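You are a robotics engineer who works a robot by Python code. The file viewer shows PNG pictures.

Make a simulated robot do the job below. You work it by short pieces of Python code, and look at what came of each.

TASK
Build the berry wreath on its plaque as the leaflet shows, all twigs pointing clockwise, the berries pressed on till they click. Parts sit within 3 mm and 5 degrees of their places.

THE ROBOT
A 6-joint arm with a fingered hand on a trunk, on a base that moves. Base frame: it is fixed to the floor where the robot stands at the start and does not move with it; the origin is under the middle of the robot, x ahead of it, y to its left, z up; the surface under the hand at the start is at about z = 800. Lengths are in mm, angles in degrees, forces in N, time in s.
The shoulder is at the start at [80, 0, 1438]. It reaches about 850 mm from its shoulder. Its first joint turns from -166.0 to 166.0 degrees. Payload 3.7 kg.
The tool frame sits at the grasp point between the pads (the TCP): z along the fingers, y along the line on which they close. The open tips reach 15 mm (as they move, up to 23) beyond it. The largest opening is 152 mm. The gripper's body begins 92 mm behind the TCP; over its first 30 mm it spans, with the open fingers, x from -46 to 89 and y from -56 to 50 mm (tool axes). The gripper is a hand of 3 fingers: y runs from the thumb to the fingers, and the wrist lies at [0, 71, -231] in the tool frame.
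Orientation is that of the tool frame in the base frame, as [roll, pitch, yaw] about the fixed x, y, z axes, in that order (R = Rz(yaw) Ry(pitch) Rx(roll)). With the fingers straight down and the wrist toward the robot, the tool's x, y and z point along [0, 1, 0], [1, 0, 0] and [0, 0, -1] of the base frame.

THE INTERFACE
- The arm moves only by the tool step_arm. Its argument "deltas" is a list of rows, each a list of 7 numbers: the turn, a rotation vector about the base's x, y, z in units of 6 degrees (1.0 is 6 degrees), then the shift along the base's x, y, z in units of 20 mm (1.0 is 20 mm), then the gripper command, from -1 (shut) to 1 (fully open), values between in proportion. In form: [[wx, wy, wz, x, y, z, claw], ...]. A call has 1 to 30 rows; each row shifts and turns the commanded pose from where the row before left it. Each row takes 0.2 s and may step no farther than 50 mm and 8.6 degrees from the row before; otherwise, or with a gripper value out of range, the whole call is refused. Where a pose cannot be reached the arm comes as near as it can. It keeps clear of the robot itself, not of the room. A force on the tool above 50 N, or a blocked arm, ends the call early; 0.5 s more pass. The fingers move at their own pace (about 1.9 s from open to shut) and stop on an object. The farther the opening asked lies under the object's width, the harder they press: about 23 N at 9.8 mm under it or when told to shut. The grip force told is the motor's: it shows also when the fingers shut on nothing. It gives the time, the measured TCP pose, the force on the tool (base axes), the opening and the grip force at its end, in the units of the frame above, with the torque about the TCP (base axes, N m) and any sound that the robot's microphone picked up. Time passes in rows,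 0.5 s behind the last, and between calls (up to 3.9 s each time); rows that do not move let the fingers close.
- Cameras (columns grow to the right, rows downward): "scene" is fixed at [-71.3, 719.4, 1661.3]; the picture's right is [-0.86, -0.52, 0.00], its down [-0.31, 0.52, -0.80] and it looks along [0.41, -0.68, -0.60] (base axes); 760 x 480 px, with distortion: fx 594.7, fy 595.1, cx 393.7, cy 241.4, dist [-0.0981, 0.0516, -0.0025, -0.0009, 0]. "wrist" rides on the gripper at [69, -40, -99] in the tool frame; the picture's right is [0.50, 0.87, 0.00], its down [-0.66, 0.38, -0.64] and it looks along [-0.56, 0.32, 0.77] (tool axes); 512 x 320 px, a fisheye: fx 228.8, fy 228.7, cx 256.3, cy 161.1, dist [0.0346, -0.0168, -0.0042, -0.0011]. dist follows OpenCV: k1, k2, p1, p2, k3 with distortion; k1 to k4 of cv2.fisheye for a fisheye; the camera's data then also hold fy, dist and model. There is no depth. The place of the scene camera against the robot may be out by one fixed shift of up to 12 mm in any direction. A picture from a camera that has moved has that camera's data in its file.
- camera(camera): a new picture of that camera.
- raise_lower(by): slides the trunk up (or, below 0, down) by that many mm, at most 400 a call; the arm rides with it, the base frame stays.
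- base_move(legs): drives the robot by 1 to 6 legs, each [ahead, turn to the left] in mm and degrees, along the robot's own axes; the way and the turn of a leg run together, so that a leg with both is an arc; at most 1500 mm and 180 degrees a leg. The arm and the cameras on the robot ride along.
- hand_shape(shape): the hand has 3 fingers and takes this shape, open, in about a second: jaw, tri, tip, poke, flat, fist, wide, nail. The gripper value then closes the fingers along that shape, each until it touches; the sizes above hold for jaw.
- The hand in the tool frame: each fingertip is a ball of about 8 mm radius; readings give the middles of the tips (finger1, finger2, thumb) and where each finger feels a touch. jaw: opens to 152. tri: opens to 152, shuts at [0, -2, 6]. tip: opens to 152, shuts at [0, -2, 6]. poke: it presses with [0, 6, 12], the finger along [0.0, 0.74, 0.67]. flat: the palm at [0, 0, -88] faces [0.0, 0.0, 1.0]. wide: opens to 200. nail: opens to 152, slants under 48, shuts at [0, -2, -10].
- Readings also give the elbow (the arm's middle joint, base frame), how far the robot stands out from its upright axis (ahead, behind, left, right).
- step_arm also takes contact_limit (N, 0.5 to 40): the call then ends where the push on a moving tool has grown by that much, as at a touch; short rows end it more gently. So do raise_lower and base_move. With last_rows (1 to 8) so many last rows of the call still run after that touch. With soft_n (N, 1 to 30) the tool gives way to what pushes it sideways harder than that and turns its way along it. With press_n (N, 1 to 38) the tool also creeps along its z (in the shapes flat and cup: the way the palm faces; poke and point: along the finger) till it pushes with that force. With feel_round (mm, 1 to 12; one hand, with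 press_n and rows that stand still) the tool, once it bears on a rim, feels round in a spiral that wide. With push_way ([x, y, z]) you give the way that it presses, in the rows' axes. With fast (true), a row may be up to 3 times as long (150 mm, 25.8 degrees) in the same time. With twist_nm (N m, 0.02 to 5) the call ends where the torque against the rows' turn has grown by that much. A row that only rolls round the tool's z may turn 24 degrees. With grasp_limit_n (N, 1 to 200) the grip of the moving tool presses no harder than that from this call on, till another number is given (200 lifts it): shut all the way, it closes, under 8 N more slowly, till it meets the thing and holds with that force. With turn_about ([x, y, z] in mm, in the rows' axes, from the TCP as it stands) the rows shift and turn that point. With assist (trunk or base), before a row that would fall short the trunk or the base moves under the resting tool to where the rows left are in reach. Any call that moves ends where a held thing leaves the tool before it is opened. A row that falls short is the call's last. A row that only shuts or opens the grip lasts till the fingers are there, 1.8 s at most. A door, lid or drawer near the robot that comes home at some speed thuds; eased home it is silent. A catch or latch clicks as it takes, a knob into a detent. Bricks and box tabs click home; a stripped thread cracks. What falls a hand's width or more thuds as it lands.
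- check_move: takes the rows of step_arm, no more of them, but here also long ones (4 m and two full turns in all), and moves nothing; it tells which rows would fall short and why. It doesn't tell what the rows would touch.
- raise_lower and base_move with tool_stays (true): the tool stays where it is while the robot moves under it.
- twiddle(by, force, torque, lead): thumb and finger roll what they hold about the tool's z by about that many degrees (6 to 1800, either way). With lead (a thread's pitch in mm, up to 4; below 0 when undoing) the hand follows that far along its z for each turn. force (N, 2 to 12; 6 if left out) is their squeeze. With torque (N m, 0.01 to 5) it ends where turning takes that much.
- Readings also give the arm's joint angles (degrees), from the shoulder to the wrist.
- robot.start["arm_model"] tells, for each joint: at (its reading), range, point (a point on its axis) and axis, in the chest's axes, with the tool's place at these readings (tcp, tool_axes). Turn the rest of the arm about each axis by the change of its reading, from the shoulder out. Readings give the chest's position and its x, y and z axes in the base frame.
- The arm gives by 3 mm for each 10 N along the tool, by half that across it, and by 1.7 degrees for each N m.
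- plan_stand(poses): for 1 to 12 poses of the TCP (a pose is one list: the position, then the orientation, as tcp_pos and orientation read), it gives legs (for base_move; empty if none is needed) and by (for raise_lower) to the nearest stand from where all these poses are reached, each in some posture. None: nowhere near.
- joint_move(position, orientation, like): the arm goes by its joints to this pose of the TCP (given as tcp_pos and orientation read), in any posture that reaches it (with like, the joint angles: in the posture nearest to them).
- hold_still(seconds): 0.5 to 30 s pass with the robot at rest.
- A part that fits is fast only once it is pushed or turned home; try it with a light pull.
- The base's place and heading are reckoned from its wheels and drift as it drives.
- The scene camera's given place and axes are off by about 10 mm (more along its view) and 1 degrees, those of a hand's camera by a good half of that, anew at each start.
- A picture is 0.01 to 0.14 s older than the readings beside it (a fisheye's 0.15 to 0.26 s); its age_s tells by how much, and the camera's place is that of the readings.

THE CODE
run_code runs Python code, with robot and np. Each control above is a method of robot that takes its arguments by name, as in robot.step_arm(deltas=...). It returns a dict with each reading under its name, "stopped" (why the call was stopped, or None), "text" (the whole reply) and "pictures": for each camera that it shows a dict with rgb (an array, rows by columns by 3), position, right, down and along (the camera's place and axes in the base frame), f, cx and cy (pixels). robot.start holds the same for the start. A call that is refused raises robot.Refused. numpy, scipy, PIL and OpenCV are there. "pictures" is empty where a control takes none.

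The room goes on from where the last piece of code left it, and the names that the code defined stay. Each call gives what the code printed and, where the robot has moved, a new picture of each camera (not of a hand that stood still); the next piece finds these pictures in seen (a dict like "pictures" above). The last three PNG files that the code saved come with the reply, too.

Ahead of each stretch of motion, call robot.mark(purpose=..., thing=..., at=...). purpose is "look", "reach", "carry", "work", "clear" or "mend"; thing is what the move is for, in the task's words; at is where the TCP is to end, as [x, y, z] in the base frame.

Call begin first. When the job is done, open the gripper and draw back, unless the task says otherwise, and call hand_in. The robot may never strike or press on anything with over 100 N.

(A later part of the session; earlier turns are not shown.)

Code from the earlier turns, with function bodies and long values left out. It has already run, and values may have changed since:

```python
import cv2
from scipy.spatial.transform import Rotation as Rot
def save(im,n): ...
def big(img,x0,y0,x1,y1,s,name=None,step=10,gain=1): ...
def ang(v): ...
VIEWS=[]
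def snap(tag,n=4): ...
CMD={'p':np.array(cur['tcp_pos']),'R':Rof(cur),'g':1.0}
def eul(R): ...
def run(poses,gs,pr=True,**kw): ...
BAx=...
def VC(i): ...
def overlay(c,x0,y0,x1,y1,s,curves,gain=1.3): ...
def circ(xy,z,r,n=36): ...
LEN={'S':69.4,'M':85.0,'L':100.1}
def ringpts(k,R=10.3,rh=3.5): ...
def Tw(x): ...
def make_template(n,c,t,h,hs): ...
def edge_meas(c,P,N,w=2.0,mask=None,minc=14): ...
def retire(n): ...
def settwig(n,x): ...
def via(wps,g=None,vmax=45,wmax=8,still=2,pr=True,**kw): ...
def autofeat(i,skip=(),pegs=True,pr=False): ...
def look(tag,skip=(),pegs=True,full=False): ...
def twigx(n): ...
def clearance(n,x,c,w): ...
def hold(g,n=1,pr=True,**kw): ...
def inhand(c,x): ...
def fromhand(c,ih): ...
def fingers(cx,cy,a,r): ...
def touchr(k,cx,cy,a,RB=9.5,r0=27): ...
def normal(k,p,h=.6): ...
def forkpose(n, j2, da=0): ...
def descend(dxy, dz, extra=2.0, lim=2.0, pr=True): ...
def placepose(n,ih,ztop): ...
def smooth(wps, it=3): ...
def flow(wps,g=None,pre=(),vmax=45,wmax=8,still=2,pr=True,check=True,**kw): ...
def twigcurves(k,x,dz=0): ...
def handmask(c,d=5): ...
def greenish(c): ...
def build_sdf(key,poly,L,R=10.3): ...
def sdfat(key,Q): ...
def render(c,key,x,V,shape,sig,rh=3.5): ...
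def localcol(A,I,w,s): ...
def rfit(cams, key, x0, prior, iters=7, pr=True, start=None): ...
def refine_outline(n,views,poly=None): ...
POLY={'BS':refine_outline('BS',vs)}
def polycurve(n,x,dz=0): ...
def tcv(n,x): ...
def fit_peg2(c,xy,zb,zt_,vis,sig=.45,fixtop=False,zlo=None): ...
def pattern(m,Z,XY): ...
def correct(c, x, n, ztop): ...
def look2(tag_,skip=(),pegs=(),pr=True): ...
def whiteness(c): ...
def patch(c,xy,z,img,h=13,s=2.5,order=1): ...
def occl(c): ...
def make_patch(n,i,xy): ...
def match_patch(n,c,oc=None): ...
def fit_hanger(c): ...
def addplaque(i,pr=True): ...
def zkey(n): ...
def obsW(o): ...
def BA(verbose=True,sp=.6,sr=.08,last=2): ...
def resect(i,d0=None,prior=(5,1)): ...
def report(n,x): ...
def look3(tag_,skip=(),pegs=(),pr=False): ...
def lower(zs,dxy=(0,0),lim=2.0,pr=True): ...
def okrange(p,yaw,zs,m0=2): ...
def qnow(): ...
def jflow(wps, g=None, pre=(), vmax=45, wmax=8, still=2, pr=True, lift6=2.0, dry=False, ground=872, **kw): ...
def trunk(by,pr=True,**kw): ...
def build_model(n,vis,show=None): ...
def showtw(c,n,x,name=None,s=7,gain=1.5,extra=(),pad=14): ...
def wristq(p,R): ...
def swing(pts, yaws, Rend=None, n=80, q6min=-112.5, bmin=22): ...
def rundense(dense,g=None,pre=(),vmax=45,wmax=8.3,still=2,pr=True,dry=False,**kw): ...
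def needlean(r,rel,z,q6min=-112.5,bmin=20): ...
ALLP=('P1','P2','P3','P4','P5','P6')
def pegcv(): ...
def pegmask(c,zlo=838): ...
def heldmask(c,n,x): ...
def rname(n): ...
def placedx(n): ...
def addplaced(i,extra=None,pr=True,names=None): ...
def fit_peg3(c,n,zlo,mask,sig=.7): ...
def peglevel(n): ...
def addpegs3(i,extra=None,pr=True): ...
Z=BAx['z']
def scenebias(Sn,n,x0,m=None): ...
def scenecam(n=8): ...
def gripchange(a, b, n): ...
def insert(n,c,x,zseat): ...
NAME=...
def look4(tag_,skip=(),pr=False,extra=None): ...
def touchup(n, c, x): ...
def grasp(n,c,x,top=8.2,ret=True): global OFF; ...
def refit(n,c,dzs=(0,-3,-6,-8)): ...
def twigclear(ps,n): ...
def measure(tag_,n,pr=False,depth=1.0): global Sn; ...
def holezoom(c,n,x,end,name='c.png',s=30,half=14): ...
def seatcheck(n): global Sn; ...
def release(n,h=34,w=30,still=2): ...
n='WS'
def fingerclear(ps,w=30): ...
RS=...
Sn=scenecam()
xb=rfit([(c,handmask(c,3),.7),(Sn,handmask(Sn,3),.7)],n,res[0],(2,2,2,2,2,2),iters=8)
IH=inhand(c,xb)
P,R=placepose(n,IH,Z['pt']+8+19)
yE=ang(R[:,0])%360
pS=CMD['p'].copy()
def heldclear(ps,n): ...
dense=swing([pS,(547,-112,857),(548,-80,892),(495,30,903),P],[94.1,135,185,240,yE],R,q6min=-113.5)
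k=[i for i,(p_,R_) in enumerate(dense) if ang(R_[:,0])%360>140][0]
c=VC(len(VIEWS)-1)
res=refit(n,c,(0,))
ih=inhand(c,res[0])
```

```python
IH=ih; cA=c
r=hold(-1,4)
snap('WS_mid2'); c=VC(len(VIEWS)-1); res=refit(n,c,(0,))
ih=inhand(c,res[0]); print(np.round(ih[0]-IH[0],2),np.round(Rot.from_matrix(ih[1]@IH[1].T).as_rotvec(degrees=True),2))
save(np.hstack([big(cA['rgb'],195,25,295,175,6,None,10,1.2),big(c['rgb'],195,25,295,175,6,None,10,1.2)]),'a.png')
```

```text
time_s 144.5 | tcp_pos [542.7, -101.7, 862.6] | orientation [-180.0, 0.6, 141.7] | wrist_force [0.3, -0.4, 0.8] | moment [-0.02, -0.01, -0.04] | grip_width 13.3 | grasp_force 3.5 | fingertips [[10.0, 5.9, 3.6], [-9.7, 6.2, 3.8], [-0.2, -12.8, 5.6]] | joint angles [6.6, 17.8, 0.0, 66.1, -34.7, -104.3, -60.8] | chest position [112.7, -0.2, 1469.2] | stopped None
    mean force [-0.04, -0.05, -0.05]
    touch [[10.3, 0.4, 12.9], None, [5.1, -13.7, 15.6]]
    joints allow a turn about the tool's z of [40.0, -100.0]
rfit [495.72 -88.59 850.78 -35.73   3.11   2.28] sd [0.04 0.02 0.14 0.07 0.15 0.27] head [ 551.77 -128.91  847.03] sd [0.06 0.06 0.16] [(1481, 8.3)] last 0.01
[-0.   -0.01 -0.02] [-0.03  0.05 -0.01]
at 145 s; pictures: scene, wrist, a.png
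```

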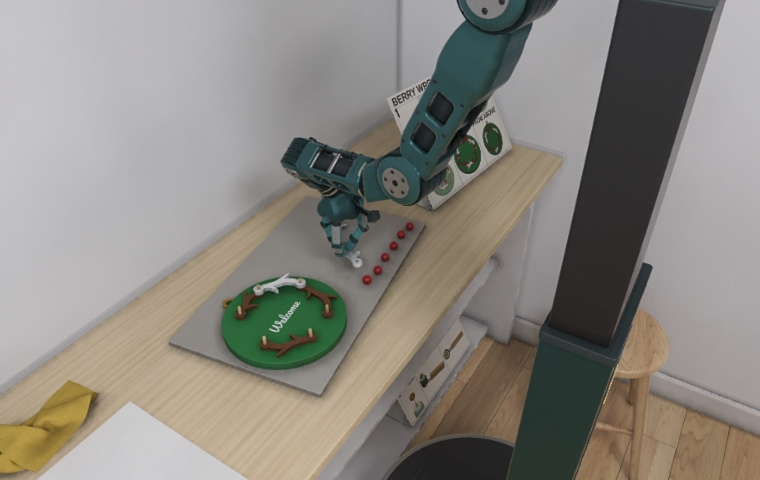

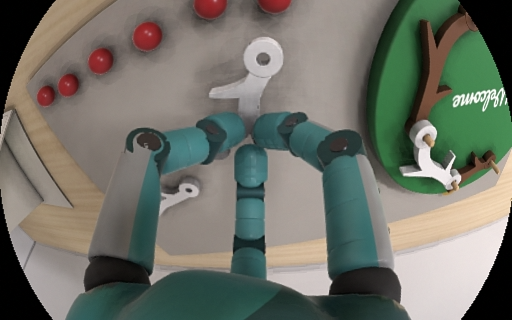

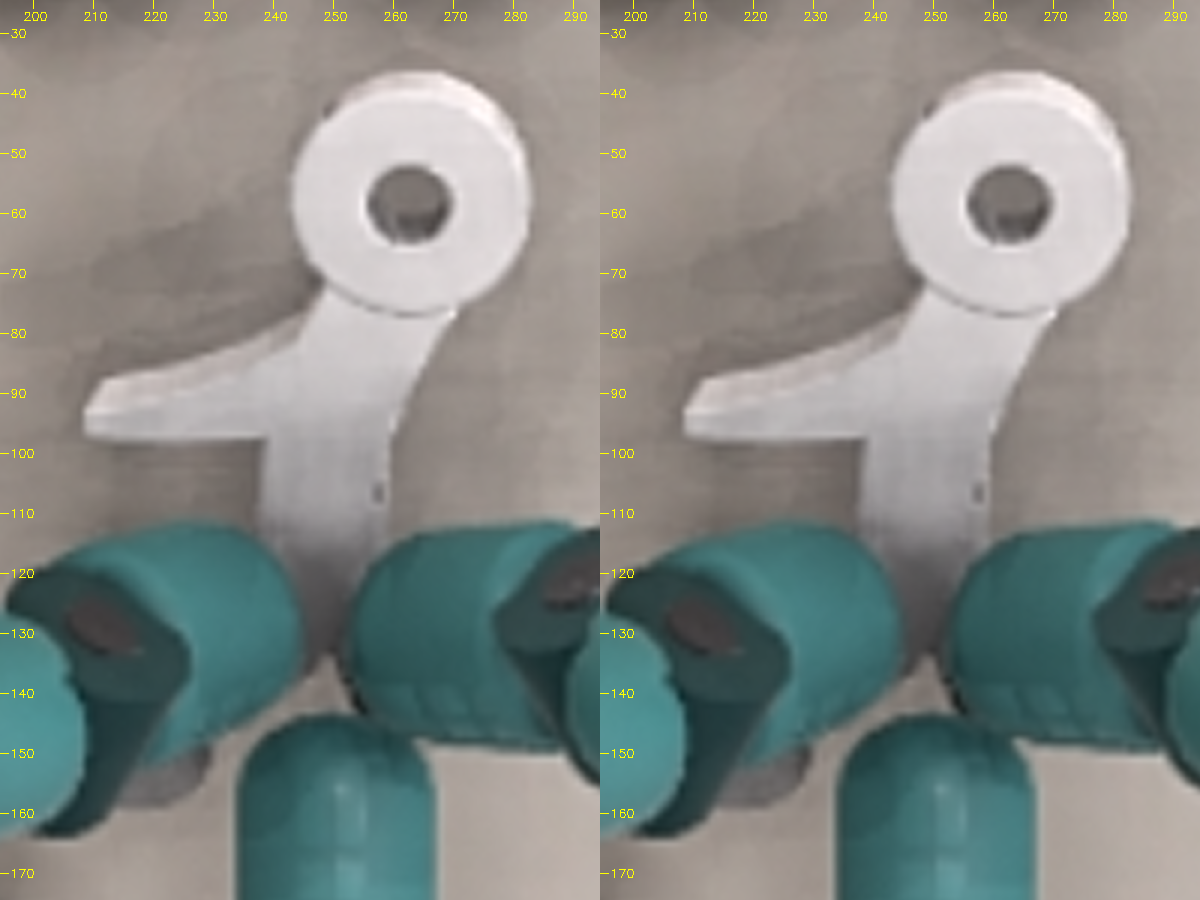

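```python
IH=ih
P,R=placepose(n,IH,Z['pt']+8+18); print(P,eul(R)); yE=ang(R[:,0])%360
pS=CMD['p'].copy(); yS=ang(CMD['R'][:,0])%360
dense=swing([pS,(540,-72,890),(497,25,903),P],[yS,180,236,yE],R,q6min=-113.5)
hc=heldclear(dense,n); print(hc); assert hc.min()>10
r=rundense(dense,still=3)
c,x0,xa,xb=measure('WS_over',n,True)
```

```text
[442.78875575 104.93524934 896.59407403] [-177.8    3.9  -83.3]
max lean 0.0 ends [0. 0. 0. 0.]
[18.  14.6 26.6]
rows 21 min z 866.3 camera x 505
time_s 148.8 | tcp_pos [440.9, 106.1, 894.0] | orientation [-178.2, 3.7, -83.3] | wrist_force [0.4, -0.2, 0.5] | moment [-0.01, 0.03, 0.02] | grip_width 13.3 | grasp_force 3.1 | fingertips [[10.0, 5.9, 3.6], [-9.7, 6.2, 3.8], [-0.2, -12.8, 5.6]] | joint angles [-25.3, -18.3, 0.0, 113.2, -11.8, -54.3, -156.7] | chest position [112.8, -0.1, 1469.2] | stopped None
    mean force [-0.08, 0.55, 0.21]
    touch [[10.0, 0.3, 13.1], None, [5.1, -13.9, 14.2]]
    joints allow a turn about the tool's z of [90.0, -10.0]
features []
68 [('H1', [-0.12, -0.11], 0.09), ('H3', [-0.23, 0.02], 0.12)]
  placed BS [0.27 0.79 0.   0.14] 0.47
  peg P1 [-0.35  0.59] 2.73 135 [0.55 0.54 0.14]
resect [-0.22 -0.6   0.08  0.01  0.03 -0.1 ] H1(0.1,0.0) H3(-0.1,0.1) R1BSt(0.1,0.1) R1BSh(0.1,-0.1) P1(-0.4,0.1) P1T(-0.4,0.1)
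tcpE [440.88 105.03 894.89] [-178.2    3.8  -83.4] cmd [442.79 104.94 896.59] [-177.8    3.9  -83.3] off [-1.91  0.09 -1.7 ]
by grip: hole mouths minus pegs: tail [-2.13 -0.01] head [-1.97  0.02] over peg tops [16.27 16.17]
rfit [463.91  62.48 882.19  98.7    1.78  -1.05] sd [0.02 0.03 0.12 0.06 0.14 0.23] head [453.46 130.8  880.04] sd [0.06 0.04 0.14] [(1513, 9.9)] last 0.01
hole mouths minus pegs: tail [-2.12 -0.21] head [-1.65 -0.16] over peg tops [17.35 15.2 ]
rfit [463.89  62.48 882.12  98.47   1.4   -1.31] sd [0.02 0.03 0.11 0.05 0.12 0.22] head [453.71 130.86 880.44] sd [0.05 0.03 0.09] [(1510, 10.1), (358, 11.7)] last 0.03
hole mouths minus pegs: tail [-2.11 -0.15] head [-1.38 -0.05] over peg tops [17.29 15.6 ]
at 149 s; pictures: scene, wrist, a.png, b.png
```

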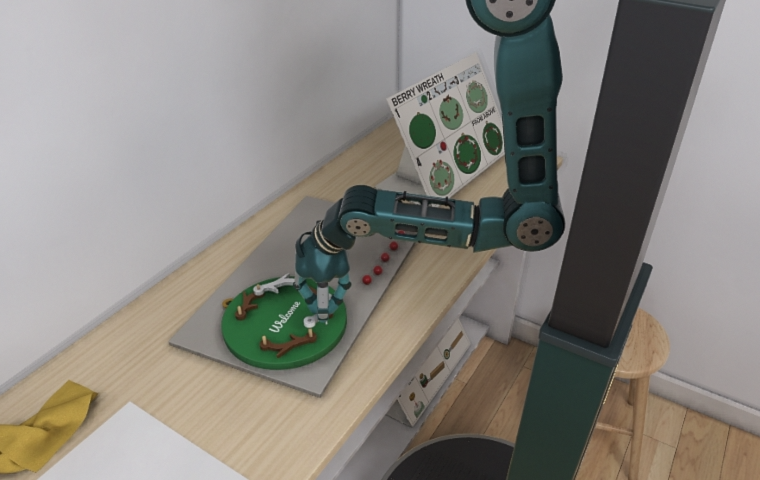

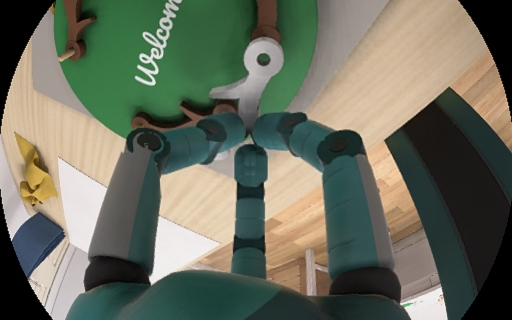

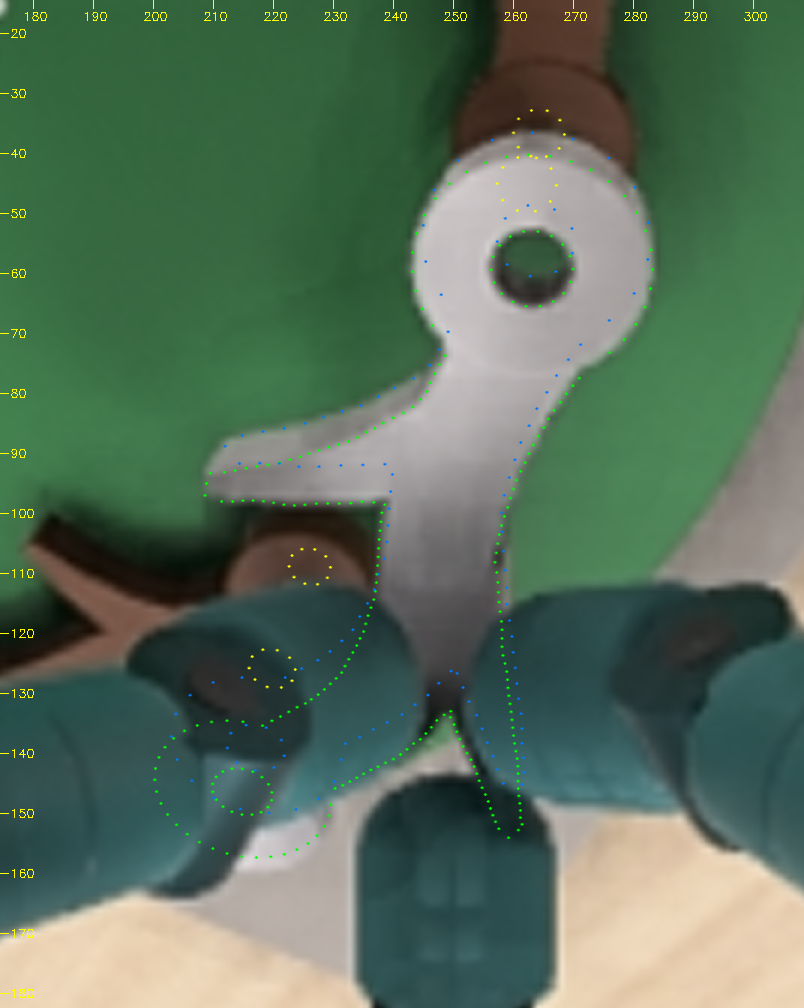

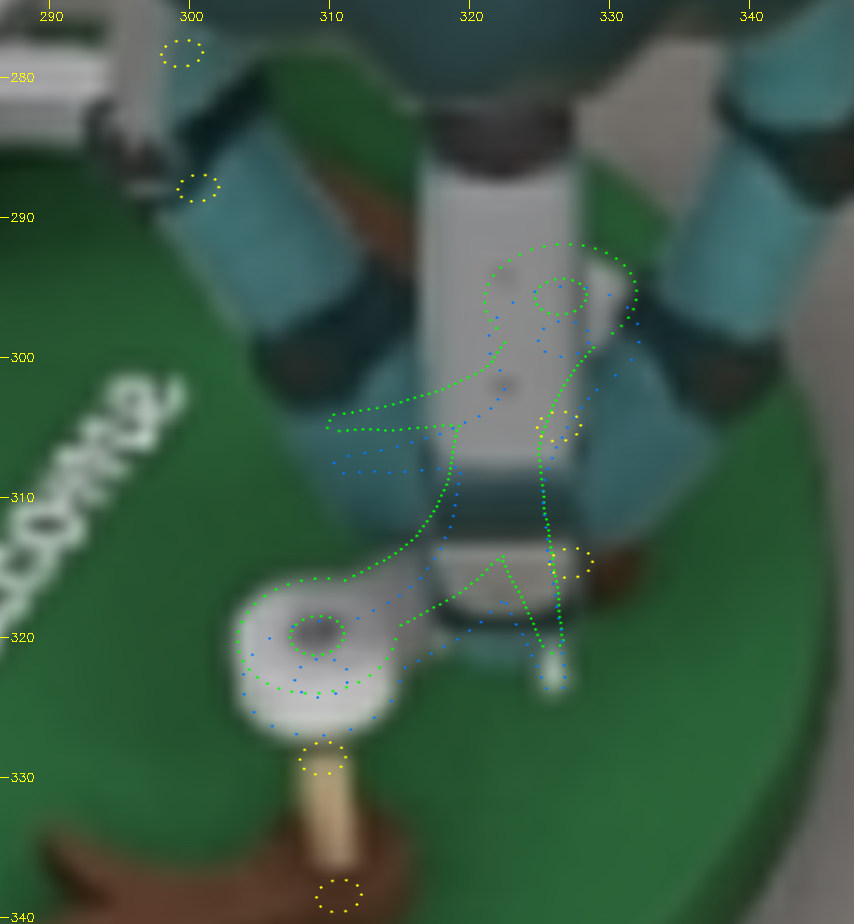

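```python
xm=.35*x0+.65*xb; IH=inhand(c,xm)
P,R=correct(c,xm,n,Z['pt']+8+3.2); print(P-CMD['p'],eul(R))
robot.mark(purpose='carry',thing=NAME[n],at=list(np.round(P)))
r=via([(P,R)],vmax=6,wmax=1.5,still=3)
c,x0,xa,xb=measure('WS_near',n); holezoom(c,n,xb,0)
```

```text
[  2.11937801  -0.3847722  -12.77471303] [-178.6    4.8  -82.9]
time_s 150.6 | tcp_pos [444.0, 103.8, 880.8] | orientation [-179.0, 4.7, -82.8] | wrist_force [0.1, 0.4, -0.2] | moment [-0.01, 0.01, -0.02] | grip_width 13.3 | grasp_force 2.6 | fingertips [[10.0, 5.9, 3.6], [-9.7, 6.2, 3.8], [-0.2, -12.8, 5.6]] | joint angles [-23.2, -17.5, 0.0, 109.9, -9.0, -52.0, -159.3] | chest position [112.9, -0.1, 1469.2] | stopped None
    mean force [-0.21, -0.1, -0.28]
    touch [[10.0, 0.4, 12.8], None, [4.8, -14.4, 14.0]]
    joints allow a turn about the tool's z of [100.0, 0.0]
resect [ 0.4  -0.24  0.35  0.02  0.05 -0.23] H1(0.1,0.1) H3(-0.1,0.1) R1BSt(0.1,0.0) R1BSh(0.2,-0.1) P1(0.1,-0.3) P1T(0.2,-0.3)
tcpE [443.95 103.73 882.02] [-179.     4.7  -83. ] cmd [444.91 104.55 883.82] [-178.6    4.8  -82.9] off [-0.96 -0.82 -1.8 ]
by grip: hole mouths minus pegs: tail [ 0.91 -0.91] head [ 0.91 -0.91] over peg tops [3.05 3.09]
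rfit [467.06  61.57 868.23  99.17   0.82  -0.22] sd [0.02 0.03 0.11 0.06 0.13 0.22] head [456.04 129.83 867.24] sd [0.07 0.04 0.14] [(1477, 9.3)] last 0.01
hole mouths minus pegs: tail [ 0.89 -1.01] head [ 0.79 -1.02] over peg tops [3.38 2.4 ]
rfit [467.05  61.56 868.2   98.98   0.5   -0.33] sd [0.02 0.03 0.1  0.05 0.11 0.21] head [456.26 129.87 867.59] sd [0.05 0.03 0.09] [(1487, 9.5), (345, 11.6)] last 0.01
hole mouths minus pegs: tail [ 0.89 -0.96] head [ 1.02 -0.94] over peg tops [3.36 2.75]
at 151 s; pictures: scene, wrist, a.png, b.png, c.png
```

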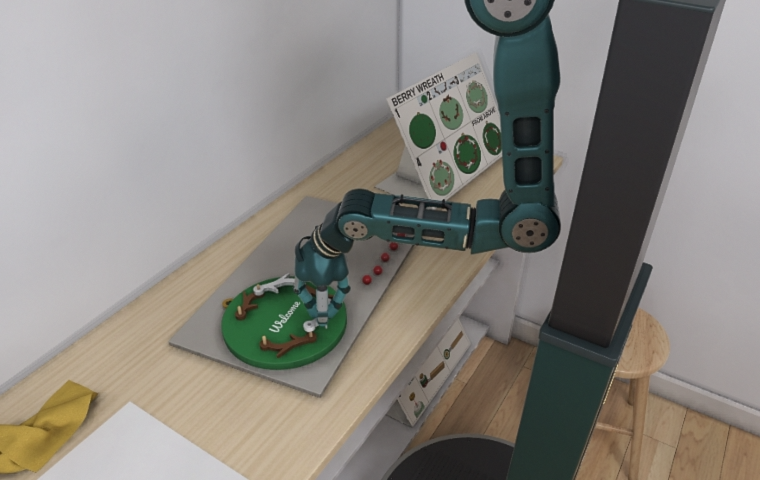

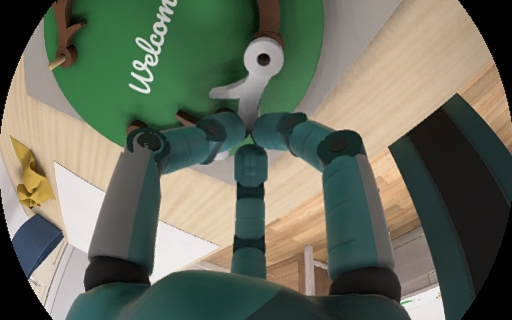

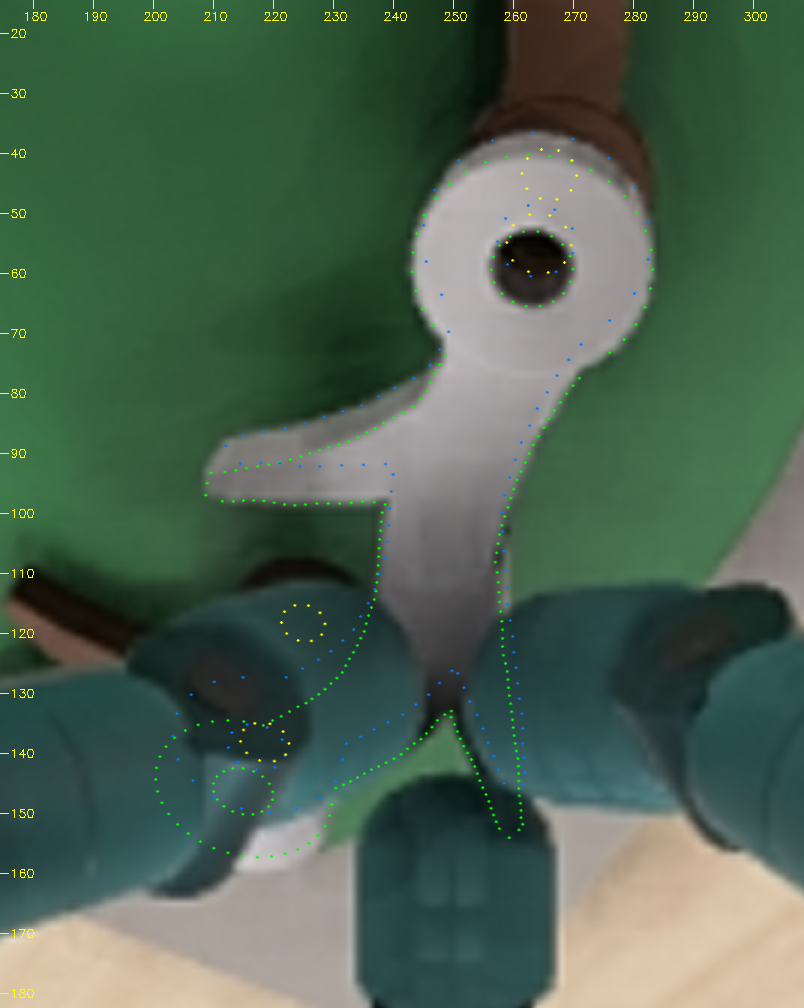

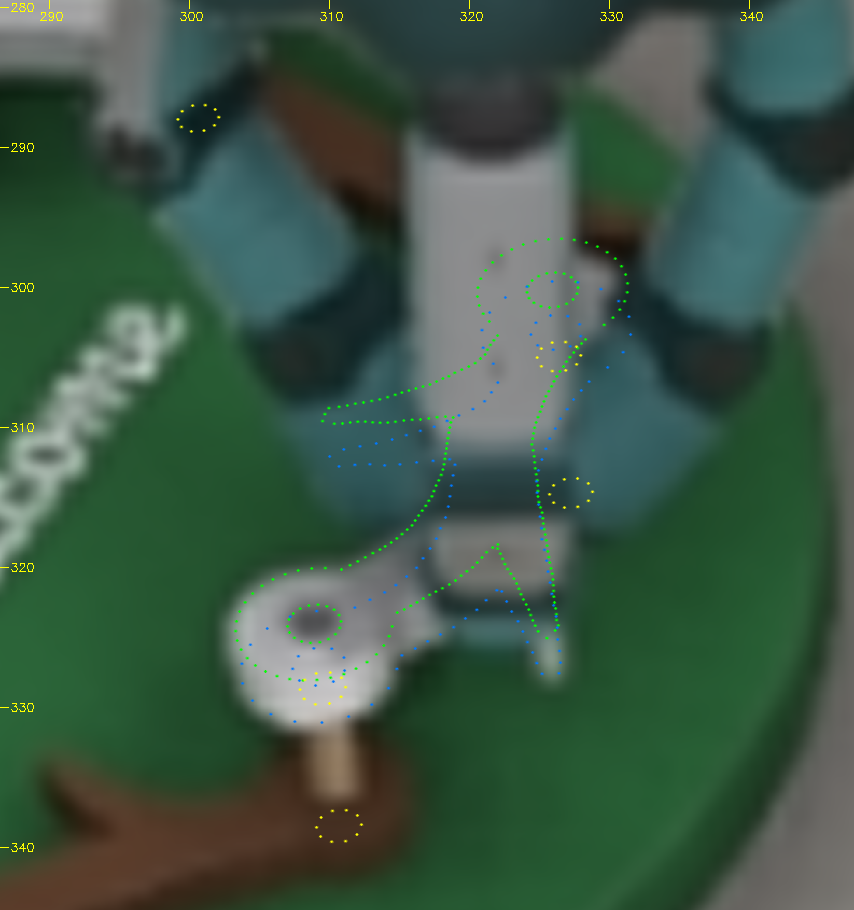

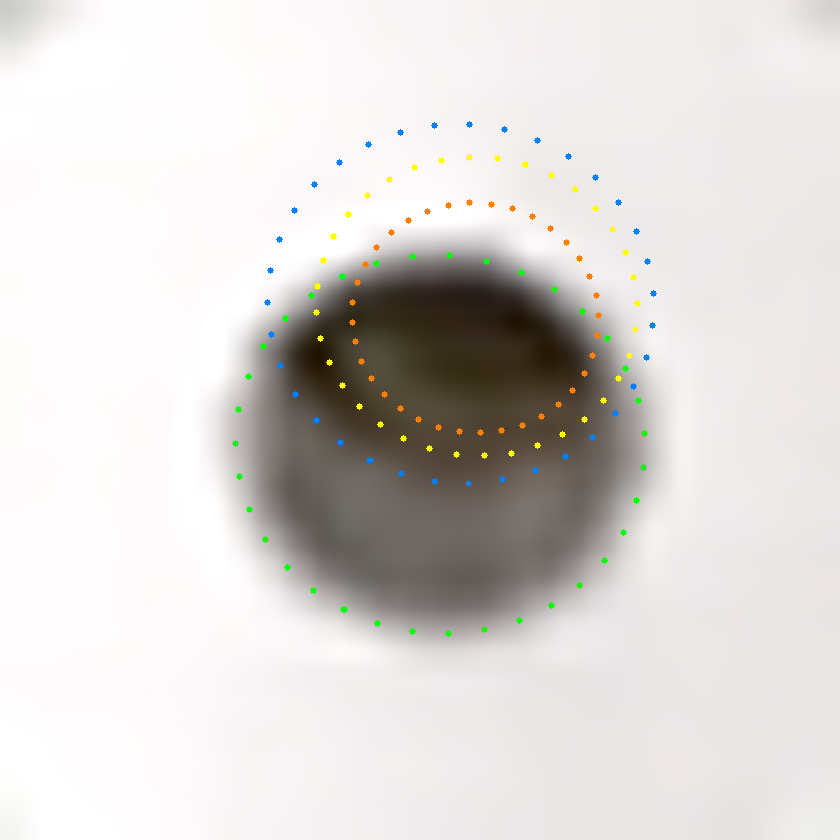

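```python
cM=VC([k for k,v in enumerate(VIEWS) if v['tag']=='WS_mid2'][0])
def goodmask(cs,d=3):
    m=np.zeros((320,512))
    for cc in cs:
        I=np.asarray(cc['rgb'],np.float64)+3; mm=((I[...,1]>1.10*I[...,0])&(I[...,2]>.85*I[...,1])).astype(np.uint8)
        m=np.maximum(m,cv2.morphologyEx(mm,cv2.MORPH_OPEN,np.ones((2,2),np.uint8)))
    return cv2.dilate(cv2.morphologyEx(m.astype(np.uint8),cv2.MORPH_CLOSE,np.ones((3,3),np.uint8)),np.ones((d,d),np.uint8)).astype(float)
HM=goodmask([cM,c])
xa2=rfit([(c,HM,.7)],n,np.r_[x0[:4],-1,0],(2,2,1,2,3,2),iters=10); report(n,xa2)
xb2=rfit([(c,HM,.7),(Sn,handmask(Sn,3),.7)],n,np.r_[x0[:4],-1,0],(2,2,1,2,3,2),iters=10); report(n,xb2)
save(overlay(c,195,120,270,170,14,tcv(n,xa2),1.2),'a.png')
cc=dict(c); cc['rgb']=c['rgb']*(1-.5*HM[...,None]); save(overlay(cc,195,120,270,170,14,tcv(n,xb2),1.2),'b.png')
```

```text
rfit [467.06  61.56 868.25  99.18   0.82  -0.14] sd [0.02 0.03 0.11 0.06 0.13 0.21] head [456.04 129.82 867.25] sd [0.06 0.04 0.14] [(1476, 9.4)] last 0.01
hole mouths minus pegs: tail [ 0.88 -1.01] head [ 0.78 -1.03] over peg tops [3.41 2.41]
rfit [467.05  61.56 868.2   98.99   0.49  -0.25] sd [0.02 0.03 0.1  0.04 0.11 0.21] head [456.25 129.86 867.61] sd [0.05 0.03 0.09] [(1487, 9.6), (346, 11.4)] last 0.01
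hole mouths minus pegs: tail [ 0.88 -0.97] head [ 1.   -0.95] over peg tops [3.36 2.77]
at 151 s; pictures: a.png, b.png
```

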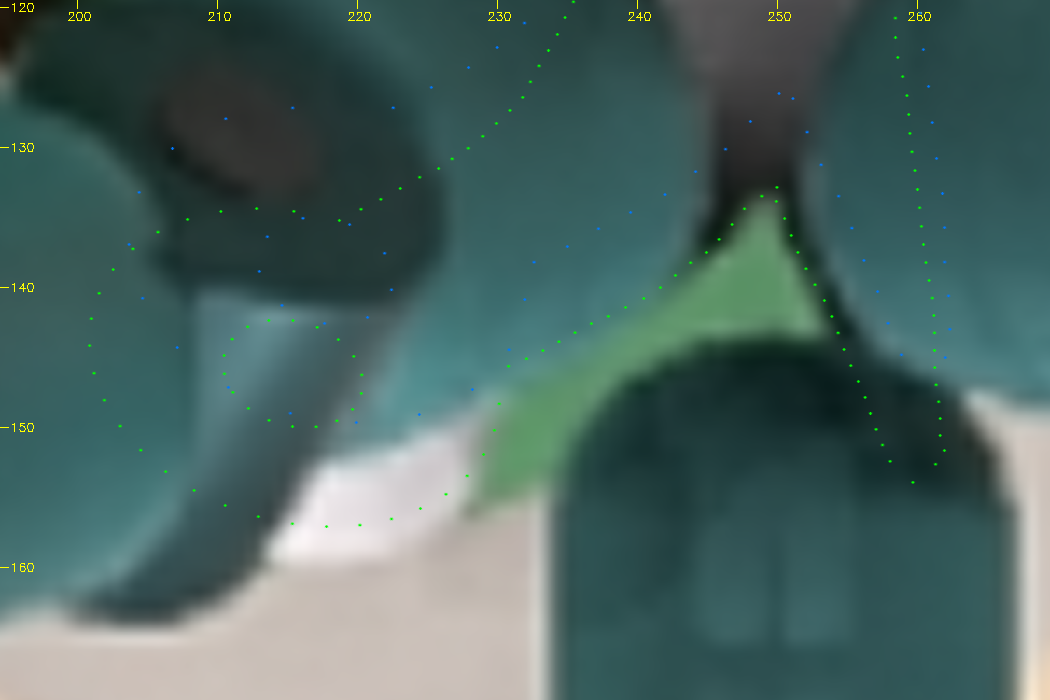

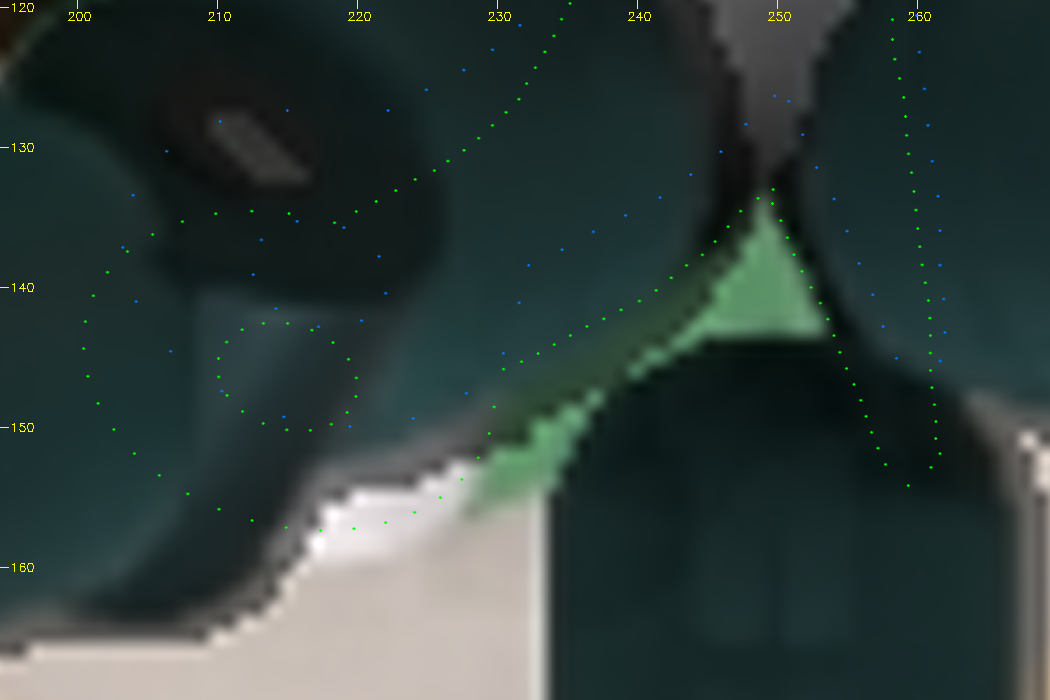

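```python
xm=.6*x0+.4*xb; IH=inhand(c,xm)
P,R=correct(c,xm,n,Z['pt']+8+1.6); d=P-CMD['p']; print(d,eul(R))
o_,R_=Tw(xm); mid=o_+R_[:,0]*LEN['S']/2; dxy=(BAx['xy']['P4']+BAx['xy']['P5'])/2-mid[:2]
r=via([(CMD['p']+np.r_[dxy*.8,-1.5],CMD['R'])],vmax=3,wmax=1,still=3)
c,x0,xa,xb=measure('WS_near2',n); holezoom(c,n,xb,0)
```

```text
[-0.89442526  0.84808403 -1.40879339] [-178.7    5.   -82.8]
time_s 151.4 | tcp_pos [443.7, 104.9, 881.4] | orientation [-178.9, 4.6, -82.8] | wrist_force [0.1, 0.2, 0.2] | moment [0.0, -0.02, 0.02] | grip_width 13.3 | grasp_force 3.6 | fingertips [[10.0, 5.9, 3.6], [-9.7, 6.2, 3.8], [-0.2, -12.8, 5.6]] | joint angles [-23.6, -17.5, 0.0, 109.8, -9.4, -51.9, -158.8] | chest position [112.6, -0.2, 1469.2] | stopped None
    mean force [0.32, 0.09, -0.62]
    touch [[10.1, 0.2, 13.3], None, [5.3, -13.5, 14.1]]
    joints allow a turn about the tool's z of [100.0, 0.0]
resect [-0.05 -0.03  0.21  0.01  0.03 -0.12] H1(0.1,0.0) H3(-0.1,0.2) R1BSt(0.1,0.1) R1BSh(0.1,-0.1) P1(-0.0,-0.2) P1T(0.0,-0.2)
tcpE [443.1  105.12 881.38] [-178.9    4.7  -82.9] cmd [444.18 105.27 882.32] [-178.6    4.8  -82.9] off [-1.08 -0.16 -0.94]
by grip: hole mouths minus pegs: tail [0.17 0.49] head [0.09 0.48] over peg tops [2.59 2.33]
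rfit [466.3   62.98 868.65  99.26   2.21  -0.73] sd [0.02 0.03 0.11 0.05 0.12 0.2 ] head [455.18 131.17 865.97] sd [0.06 0.04 0.13] [(1495, 10.0)] last 0.03
hole mouths minus pegs: tail [0.24 0.22] head [0.03 0.14] over peg tops [3.81 1.14]
rfit [466.3   62.96 868.66  99.07   1.9   -0.79] sd [0.02 0.03 0.1  0.04 0.1  0.2 ] head [455.41 131.21 866.37] sd [0.05 0.03 0.09] [(1499, 10.2), (354, 11.4)] last 0.02
hole mouths minus pegs: tail [0.23 0.25] head [0.26 0.22] over peg tops [3.83 1.54]
at 151 s; pictures: scene, wrist, a.png, b.png, c.png
```

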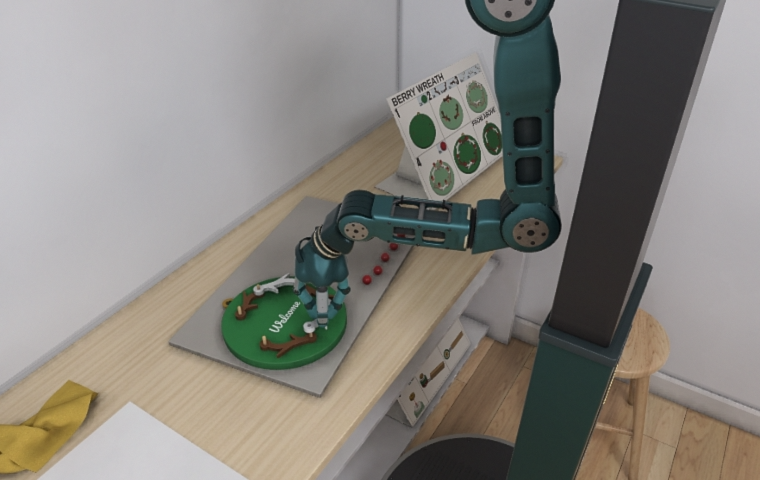

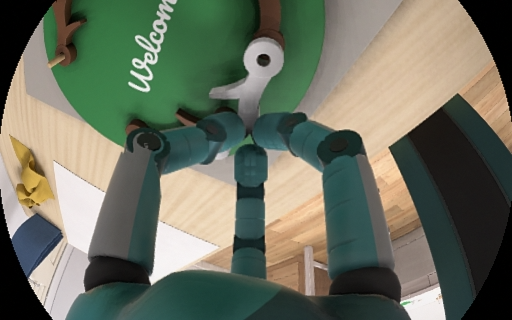

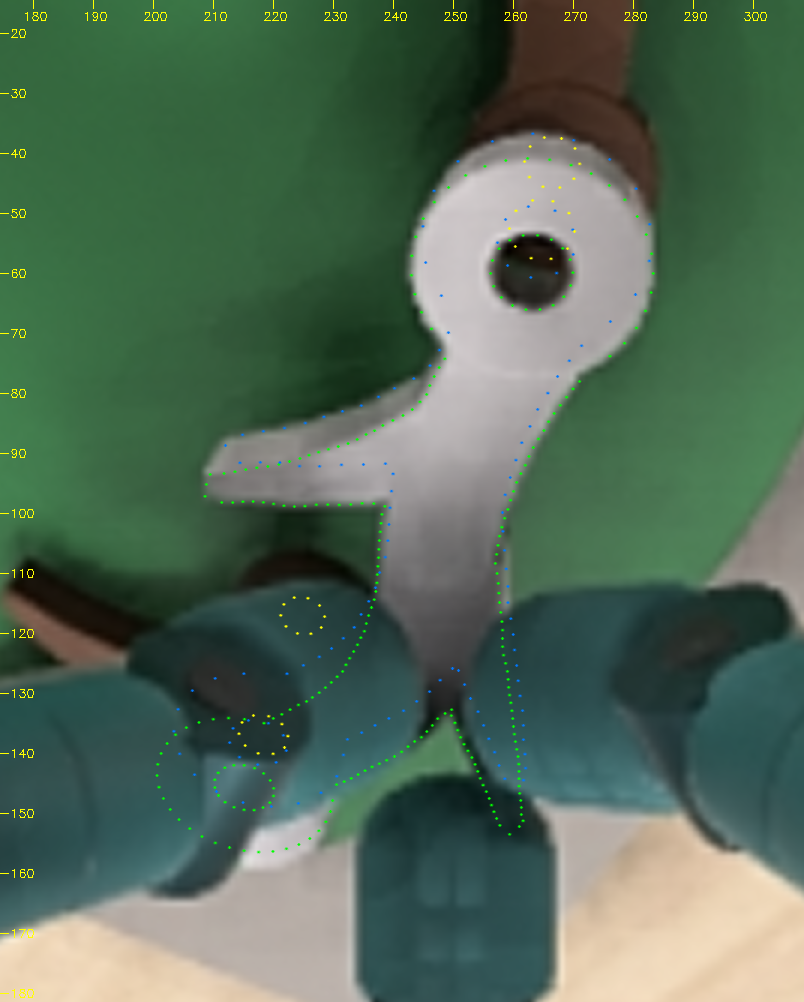

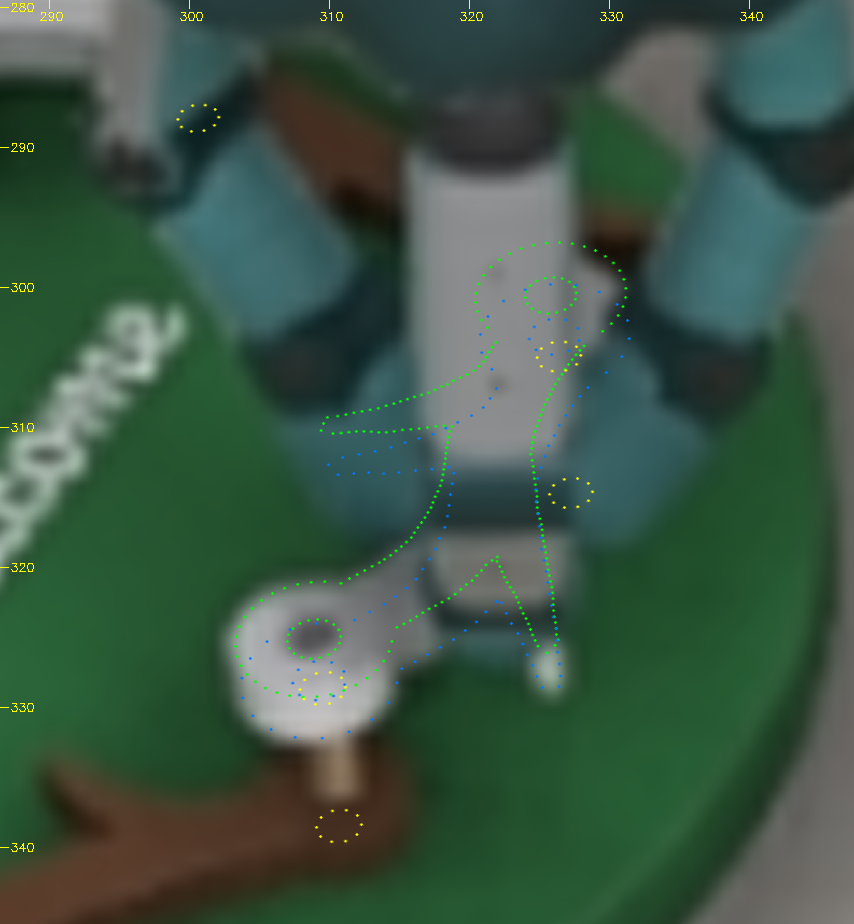

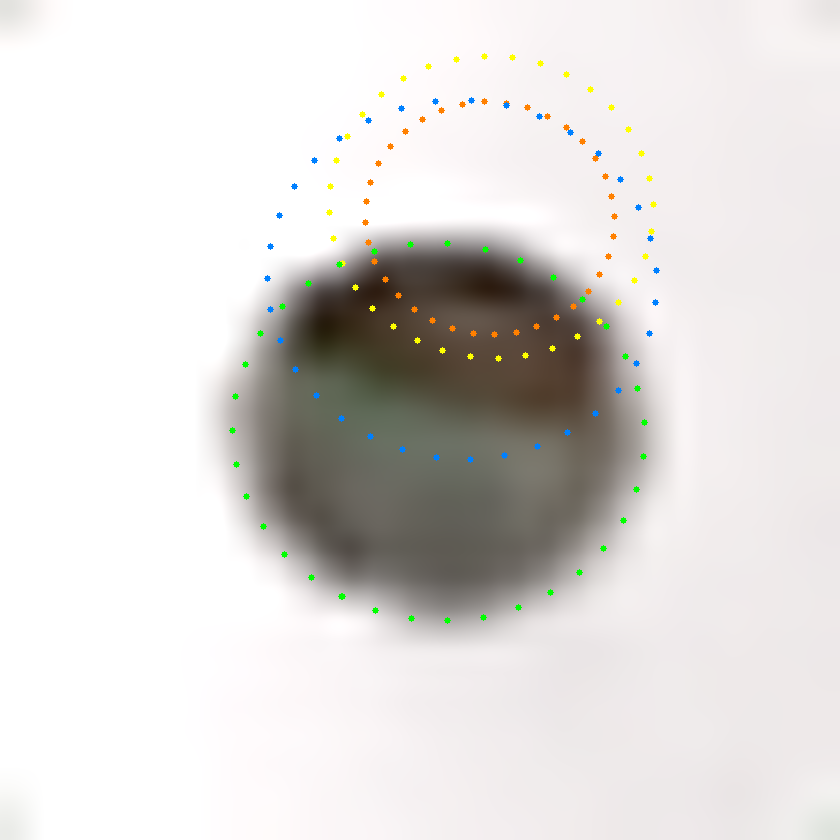

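```python
xm=.3*x0+.7*xb; IH=inhand(c,xm)
robot.mark(purpose='carry',thing=NAME[n],at=list(np.round(CMD['p']-[0,0,20])))
ok=insert(n,c,xm,Z['l2'])
print(ok)
c,xs=seatcheck(n)
```

```text
time_s 153.6 | tcp_pos [442.9, 104.5, 872.9] | orientation [-178.9, 4.6, -82.8] | wrist_force [0.0, 0.1, -0.1] | moment [0.01, 0.02, -0.01] | grip_width 13.2 | grasp_force 3.5 | fingertips [[10.0, 5.9, 3.6], [-9.7, 6.2, 3.8], [-0.2, -12.8, 5.6]] | joint angles [-23.5, -17.5, 0.0, 107.9, -9.5, -50.0, -158.5] | chest position [112.7, -0.3, 1469.2] | stopped None
    touch [[10.7, 0.3, 13.5], None, [4.5, -14.3, 15.0]]
    joints allow a turn about the tool's z of [100.0, 0.0]
grip change px 1.07
halted
False
rfit [466.09  62.22 862.19  99.22   3.83  -3.5 ] sd [0.02 0.03 0.09 0.04 0.1  0.19] head [455.04 130.33 857.57] sd [0.05 0.03 0.08] [(1335, 9.7), (253, 12.2)] last 0.08
hole mouths minus pegs: tail [ 0.45 -0.69] head [ 0.31 -0.86] over peg tops [-2.62 -7.24]
at 154 s; pictures: scene, wrist, a.png, b.png, c.png
```

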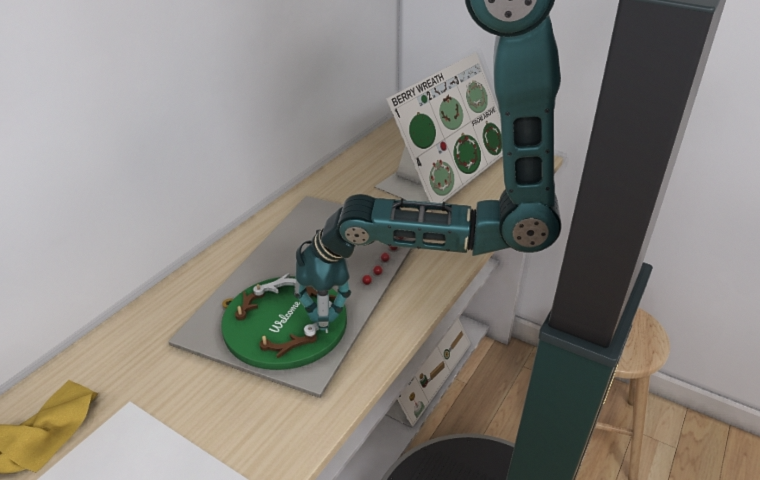

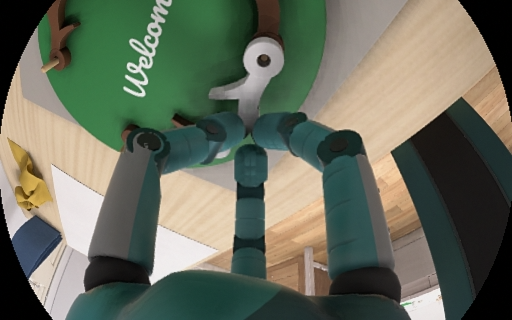

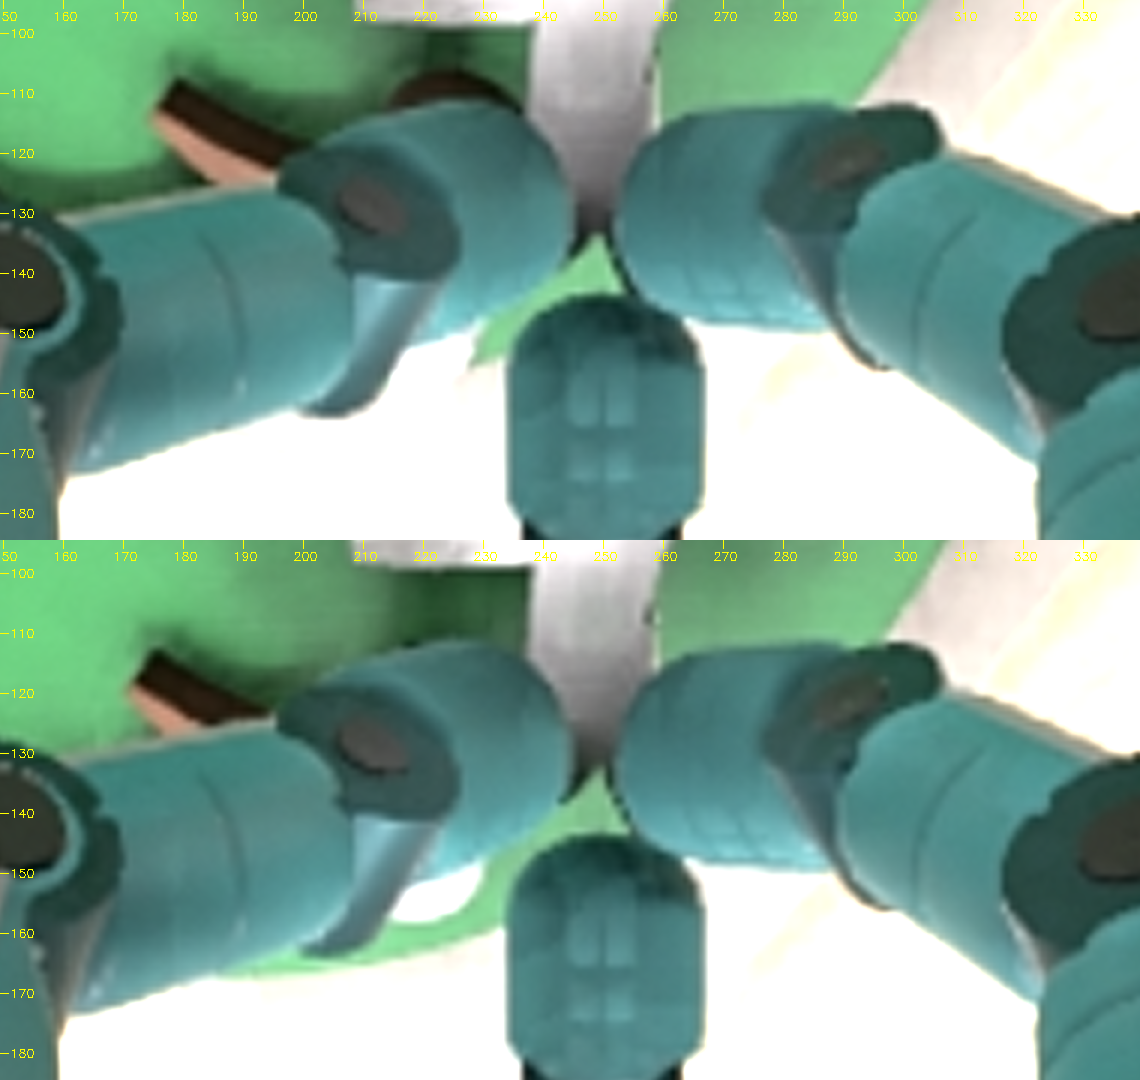

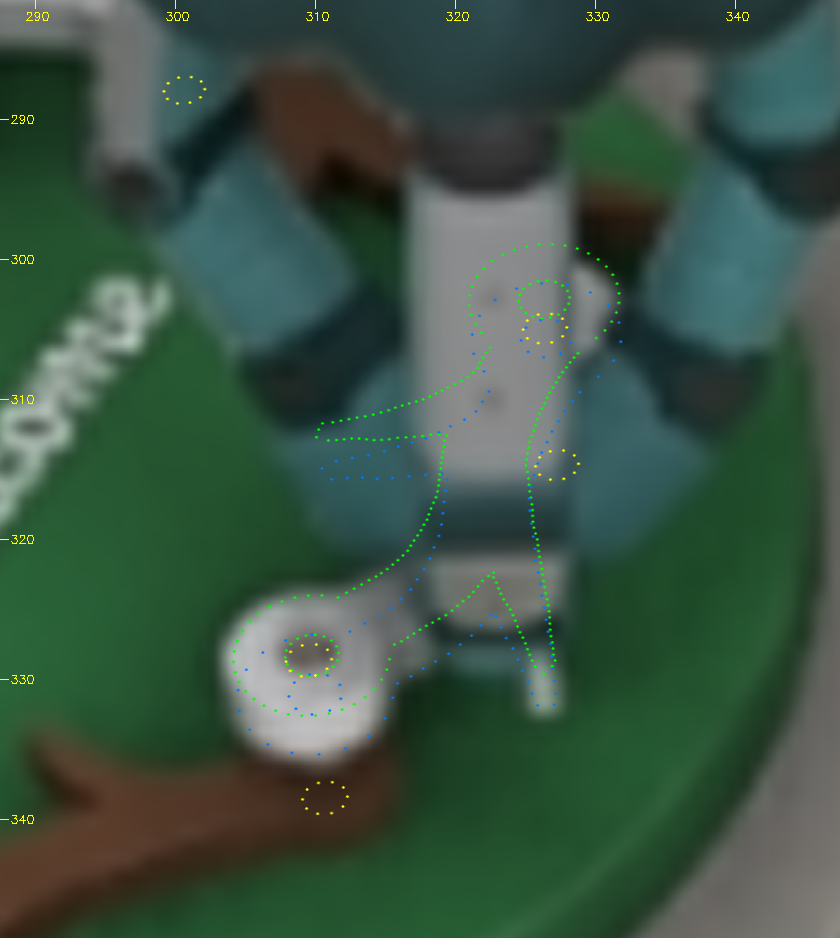

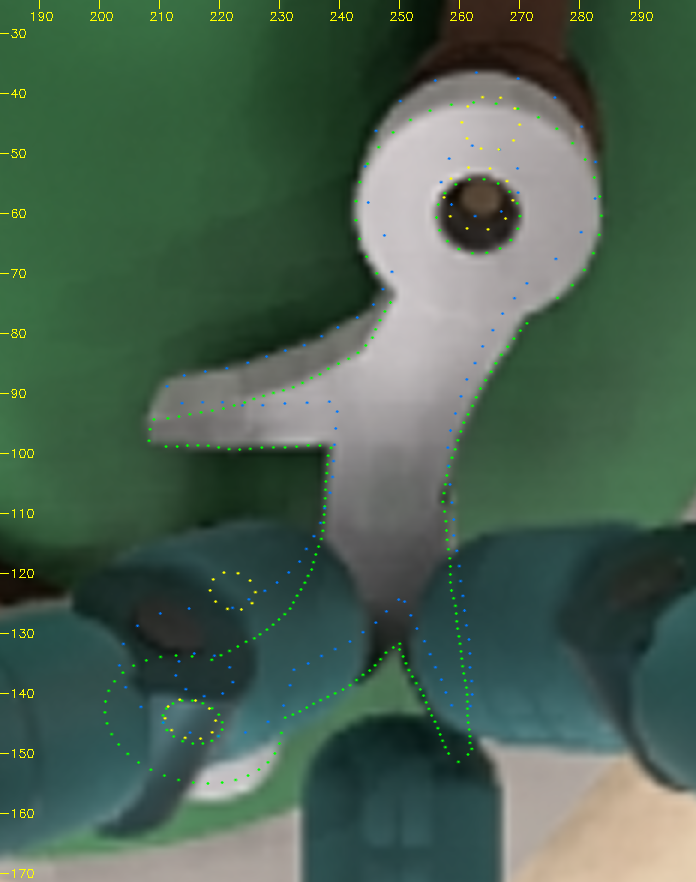

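```python
IH=inhand(c,xs)
r=lower([2,4.5,7,9.5,11,12,12.7,13.4,14.1],(-.3,.4),lim=2.5)
c,xs=seatcheck(n)
```

```text
time_s 154.7 | tcp_pos [443.1, 104.7, 867.5] | orientation [-178.9, 4.6, -82.8] | wrist_force [1.5, -0.8, -0.4] | moment [0.0, 0.01, 0.0] | grip_width 12.5 | grasp_force 4.5 | fingertips [[6.6, 4.5, 3.4], [-7.9, 5.2, 2.6], [-0.1, -12.2, 5.6]] | joint angles [-23.6, -17.3, 0.0, 107.0, -9.7, -49.2, -158.2] | chest position [113.0, -0.2, 1469.1] | stopped stopped in row 4: the held thing left the tool; the commanded pose is now the measured one
    touch [None, None, [4.2, -12.9, 15.0]]
    joints allow a turn about the tool's z of [100.0, 0.0]
    stopped in row 4 the held thing left the tool; the commanded pose is now the measured one
rfit [465.48  61.23 857.89  98.85   4.43  -1.56] sd [0.02 0.02 0.08 0.05 0.1  0.17] head [454.87 129.35 852.55] sd [0.05 0.03 0.09] [(1307, 8.3), (258, 12.3)] last 0.08
hole mouths minus pegs: tail [-0.43 -1.81] head [-0.12 -1.97] over peg tops [ -6.92 -12.26]
at 160 s; pictures: scene, wrist, b.png, c.png
```

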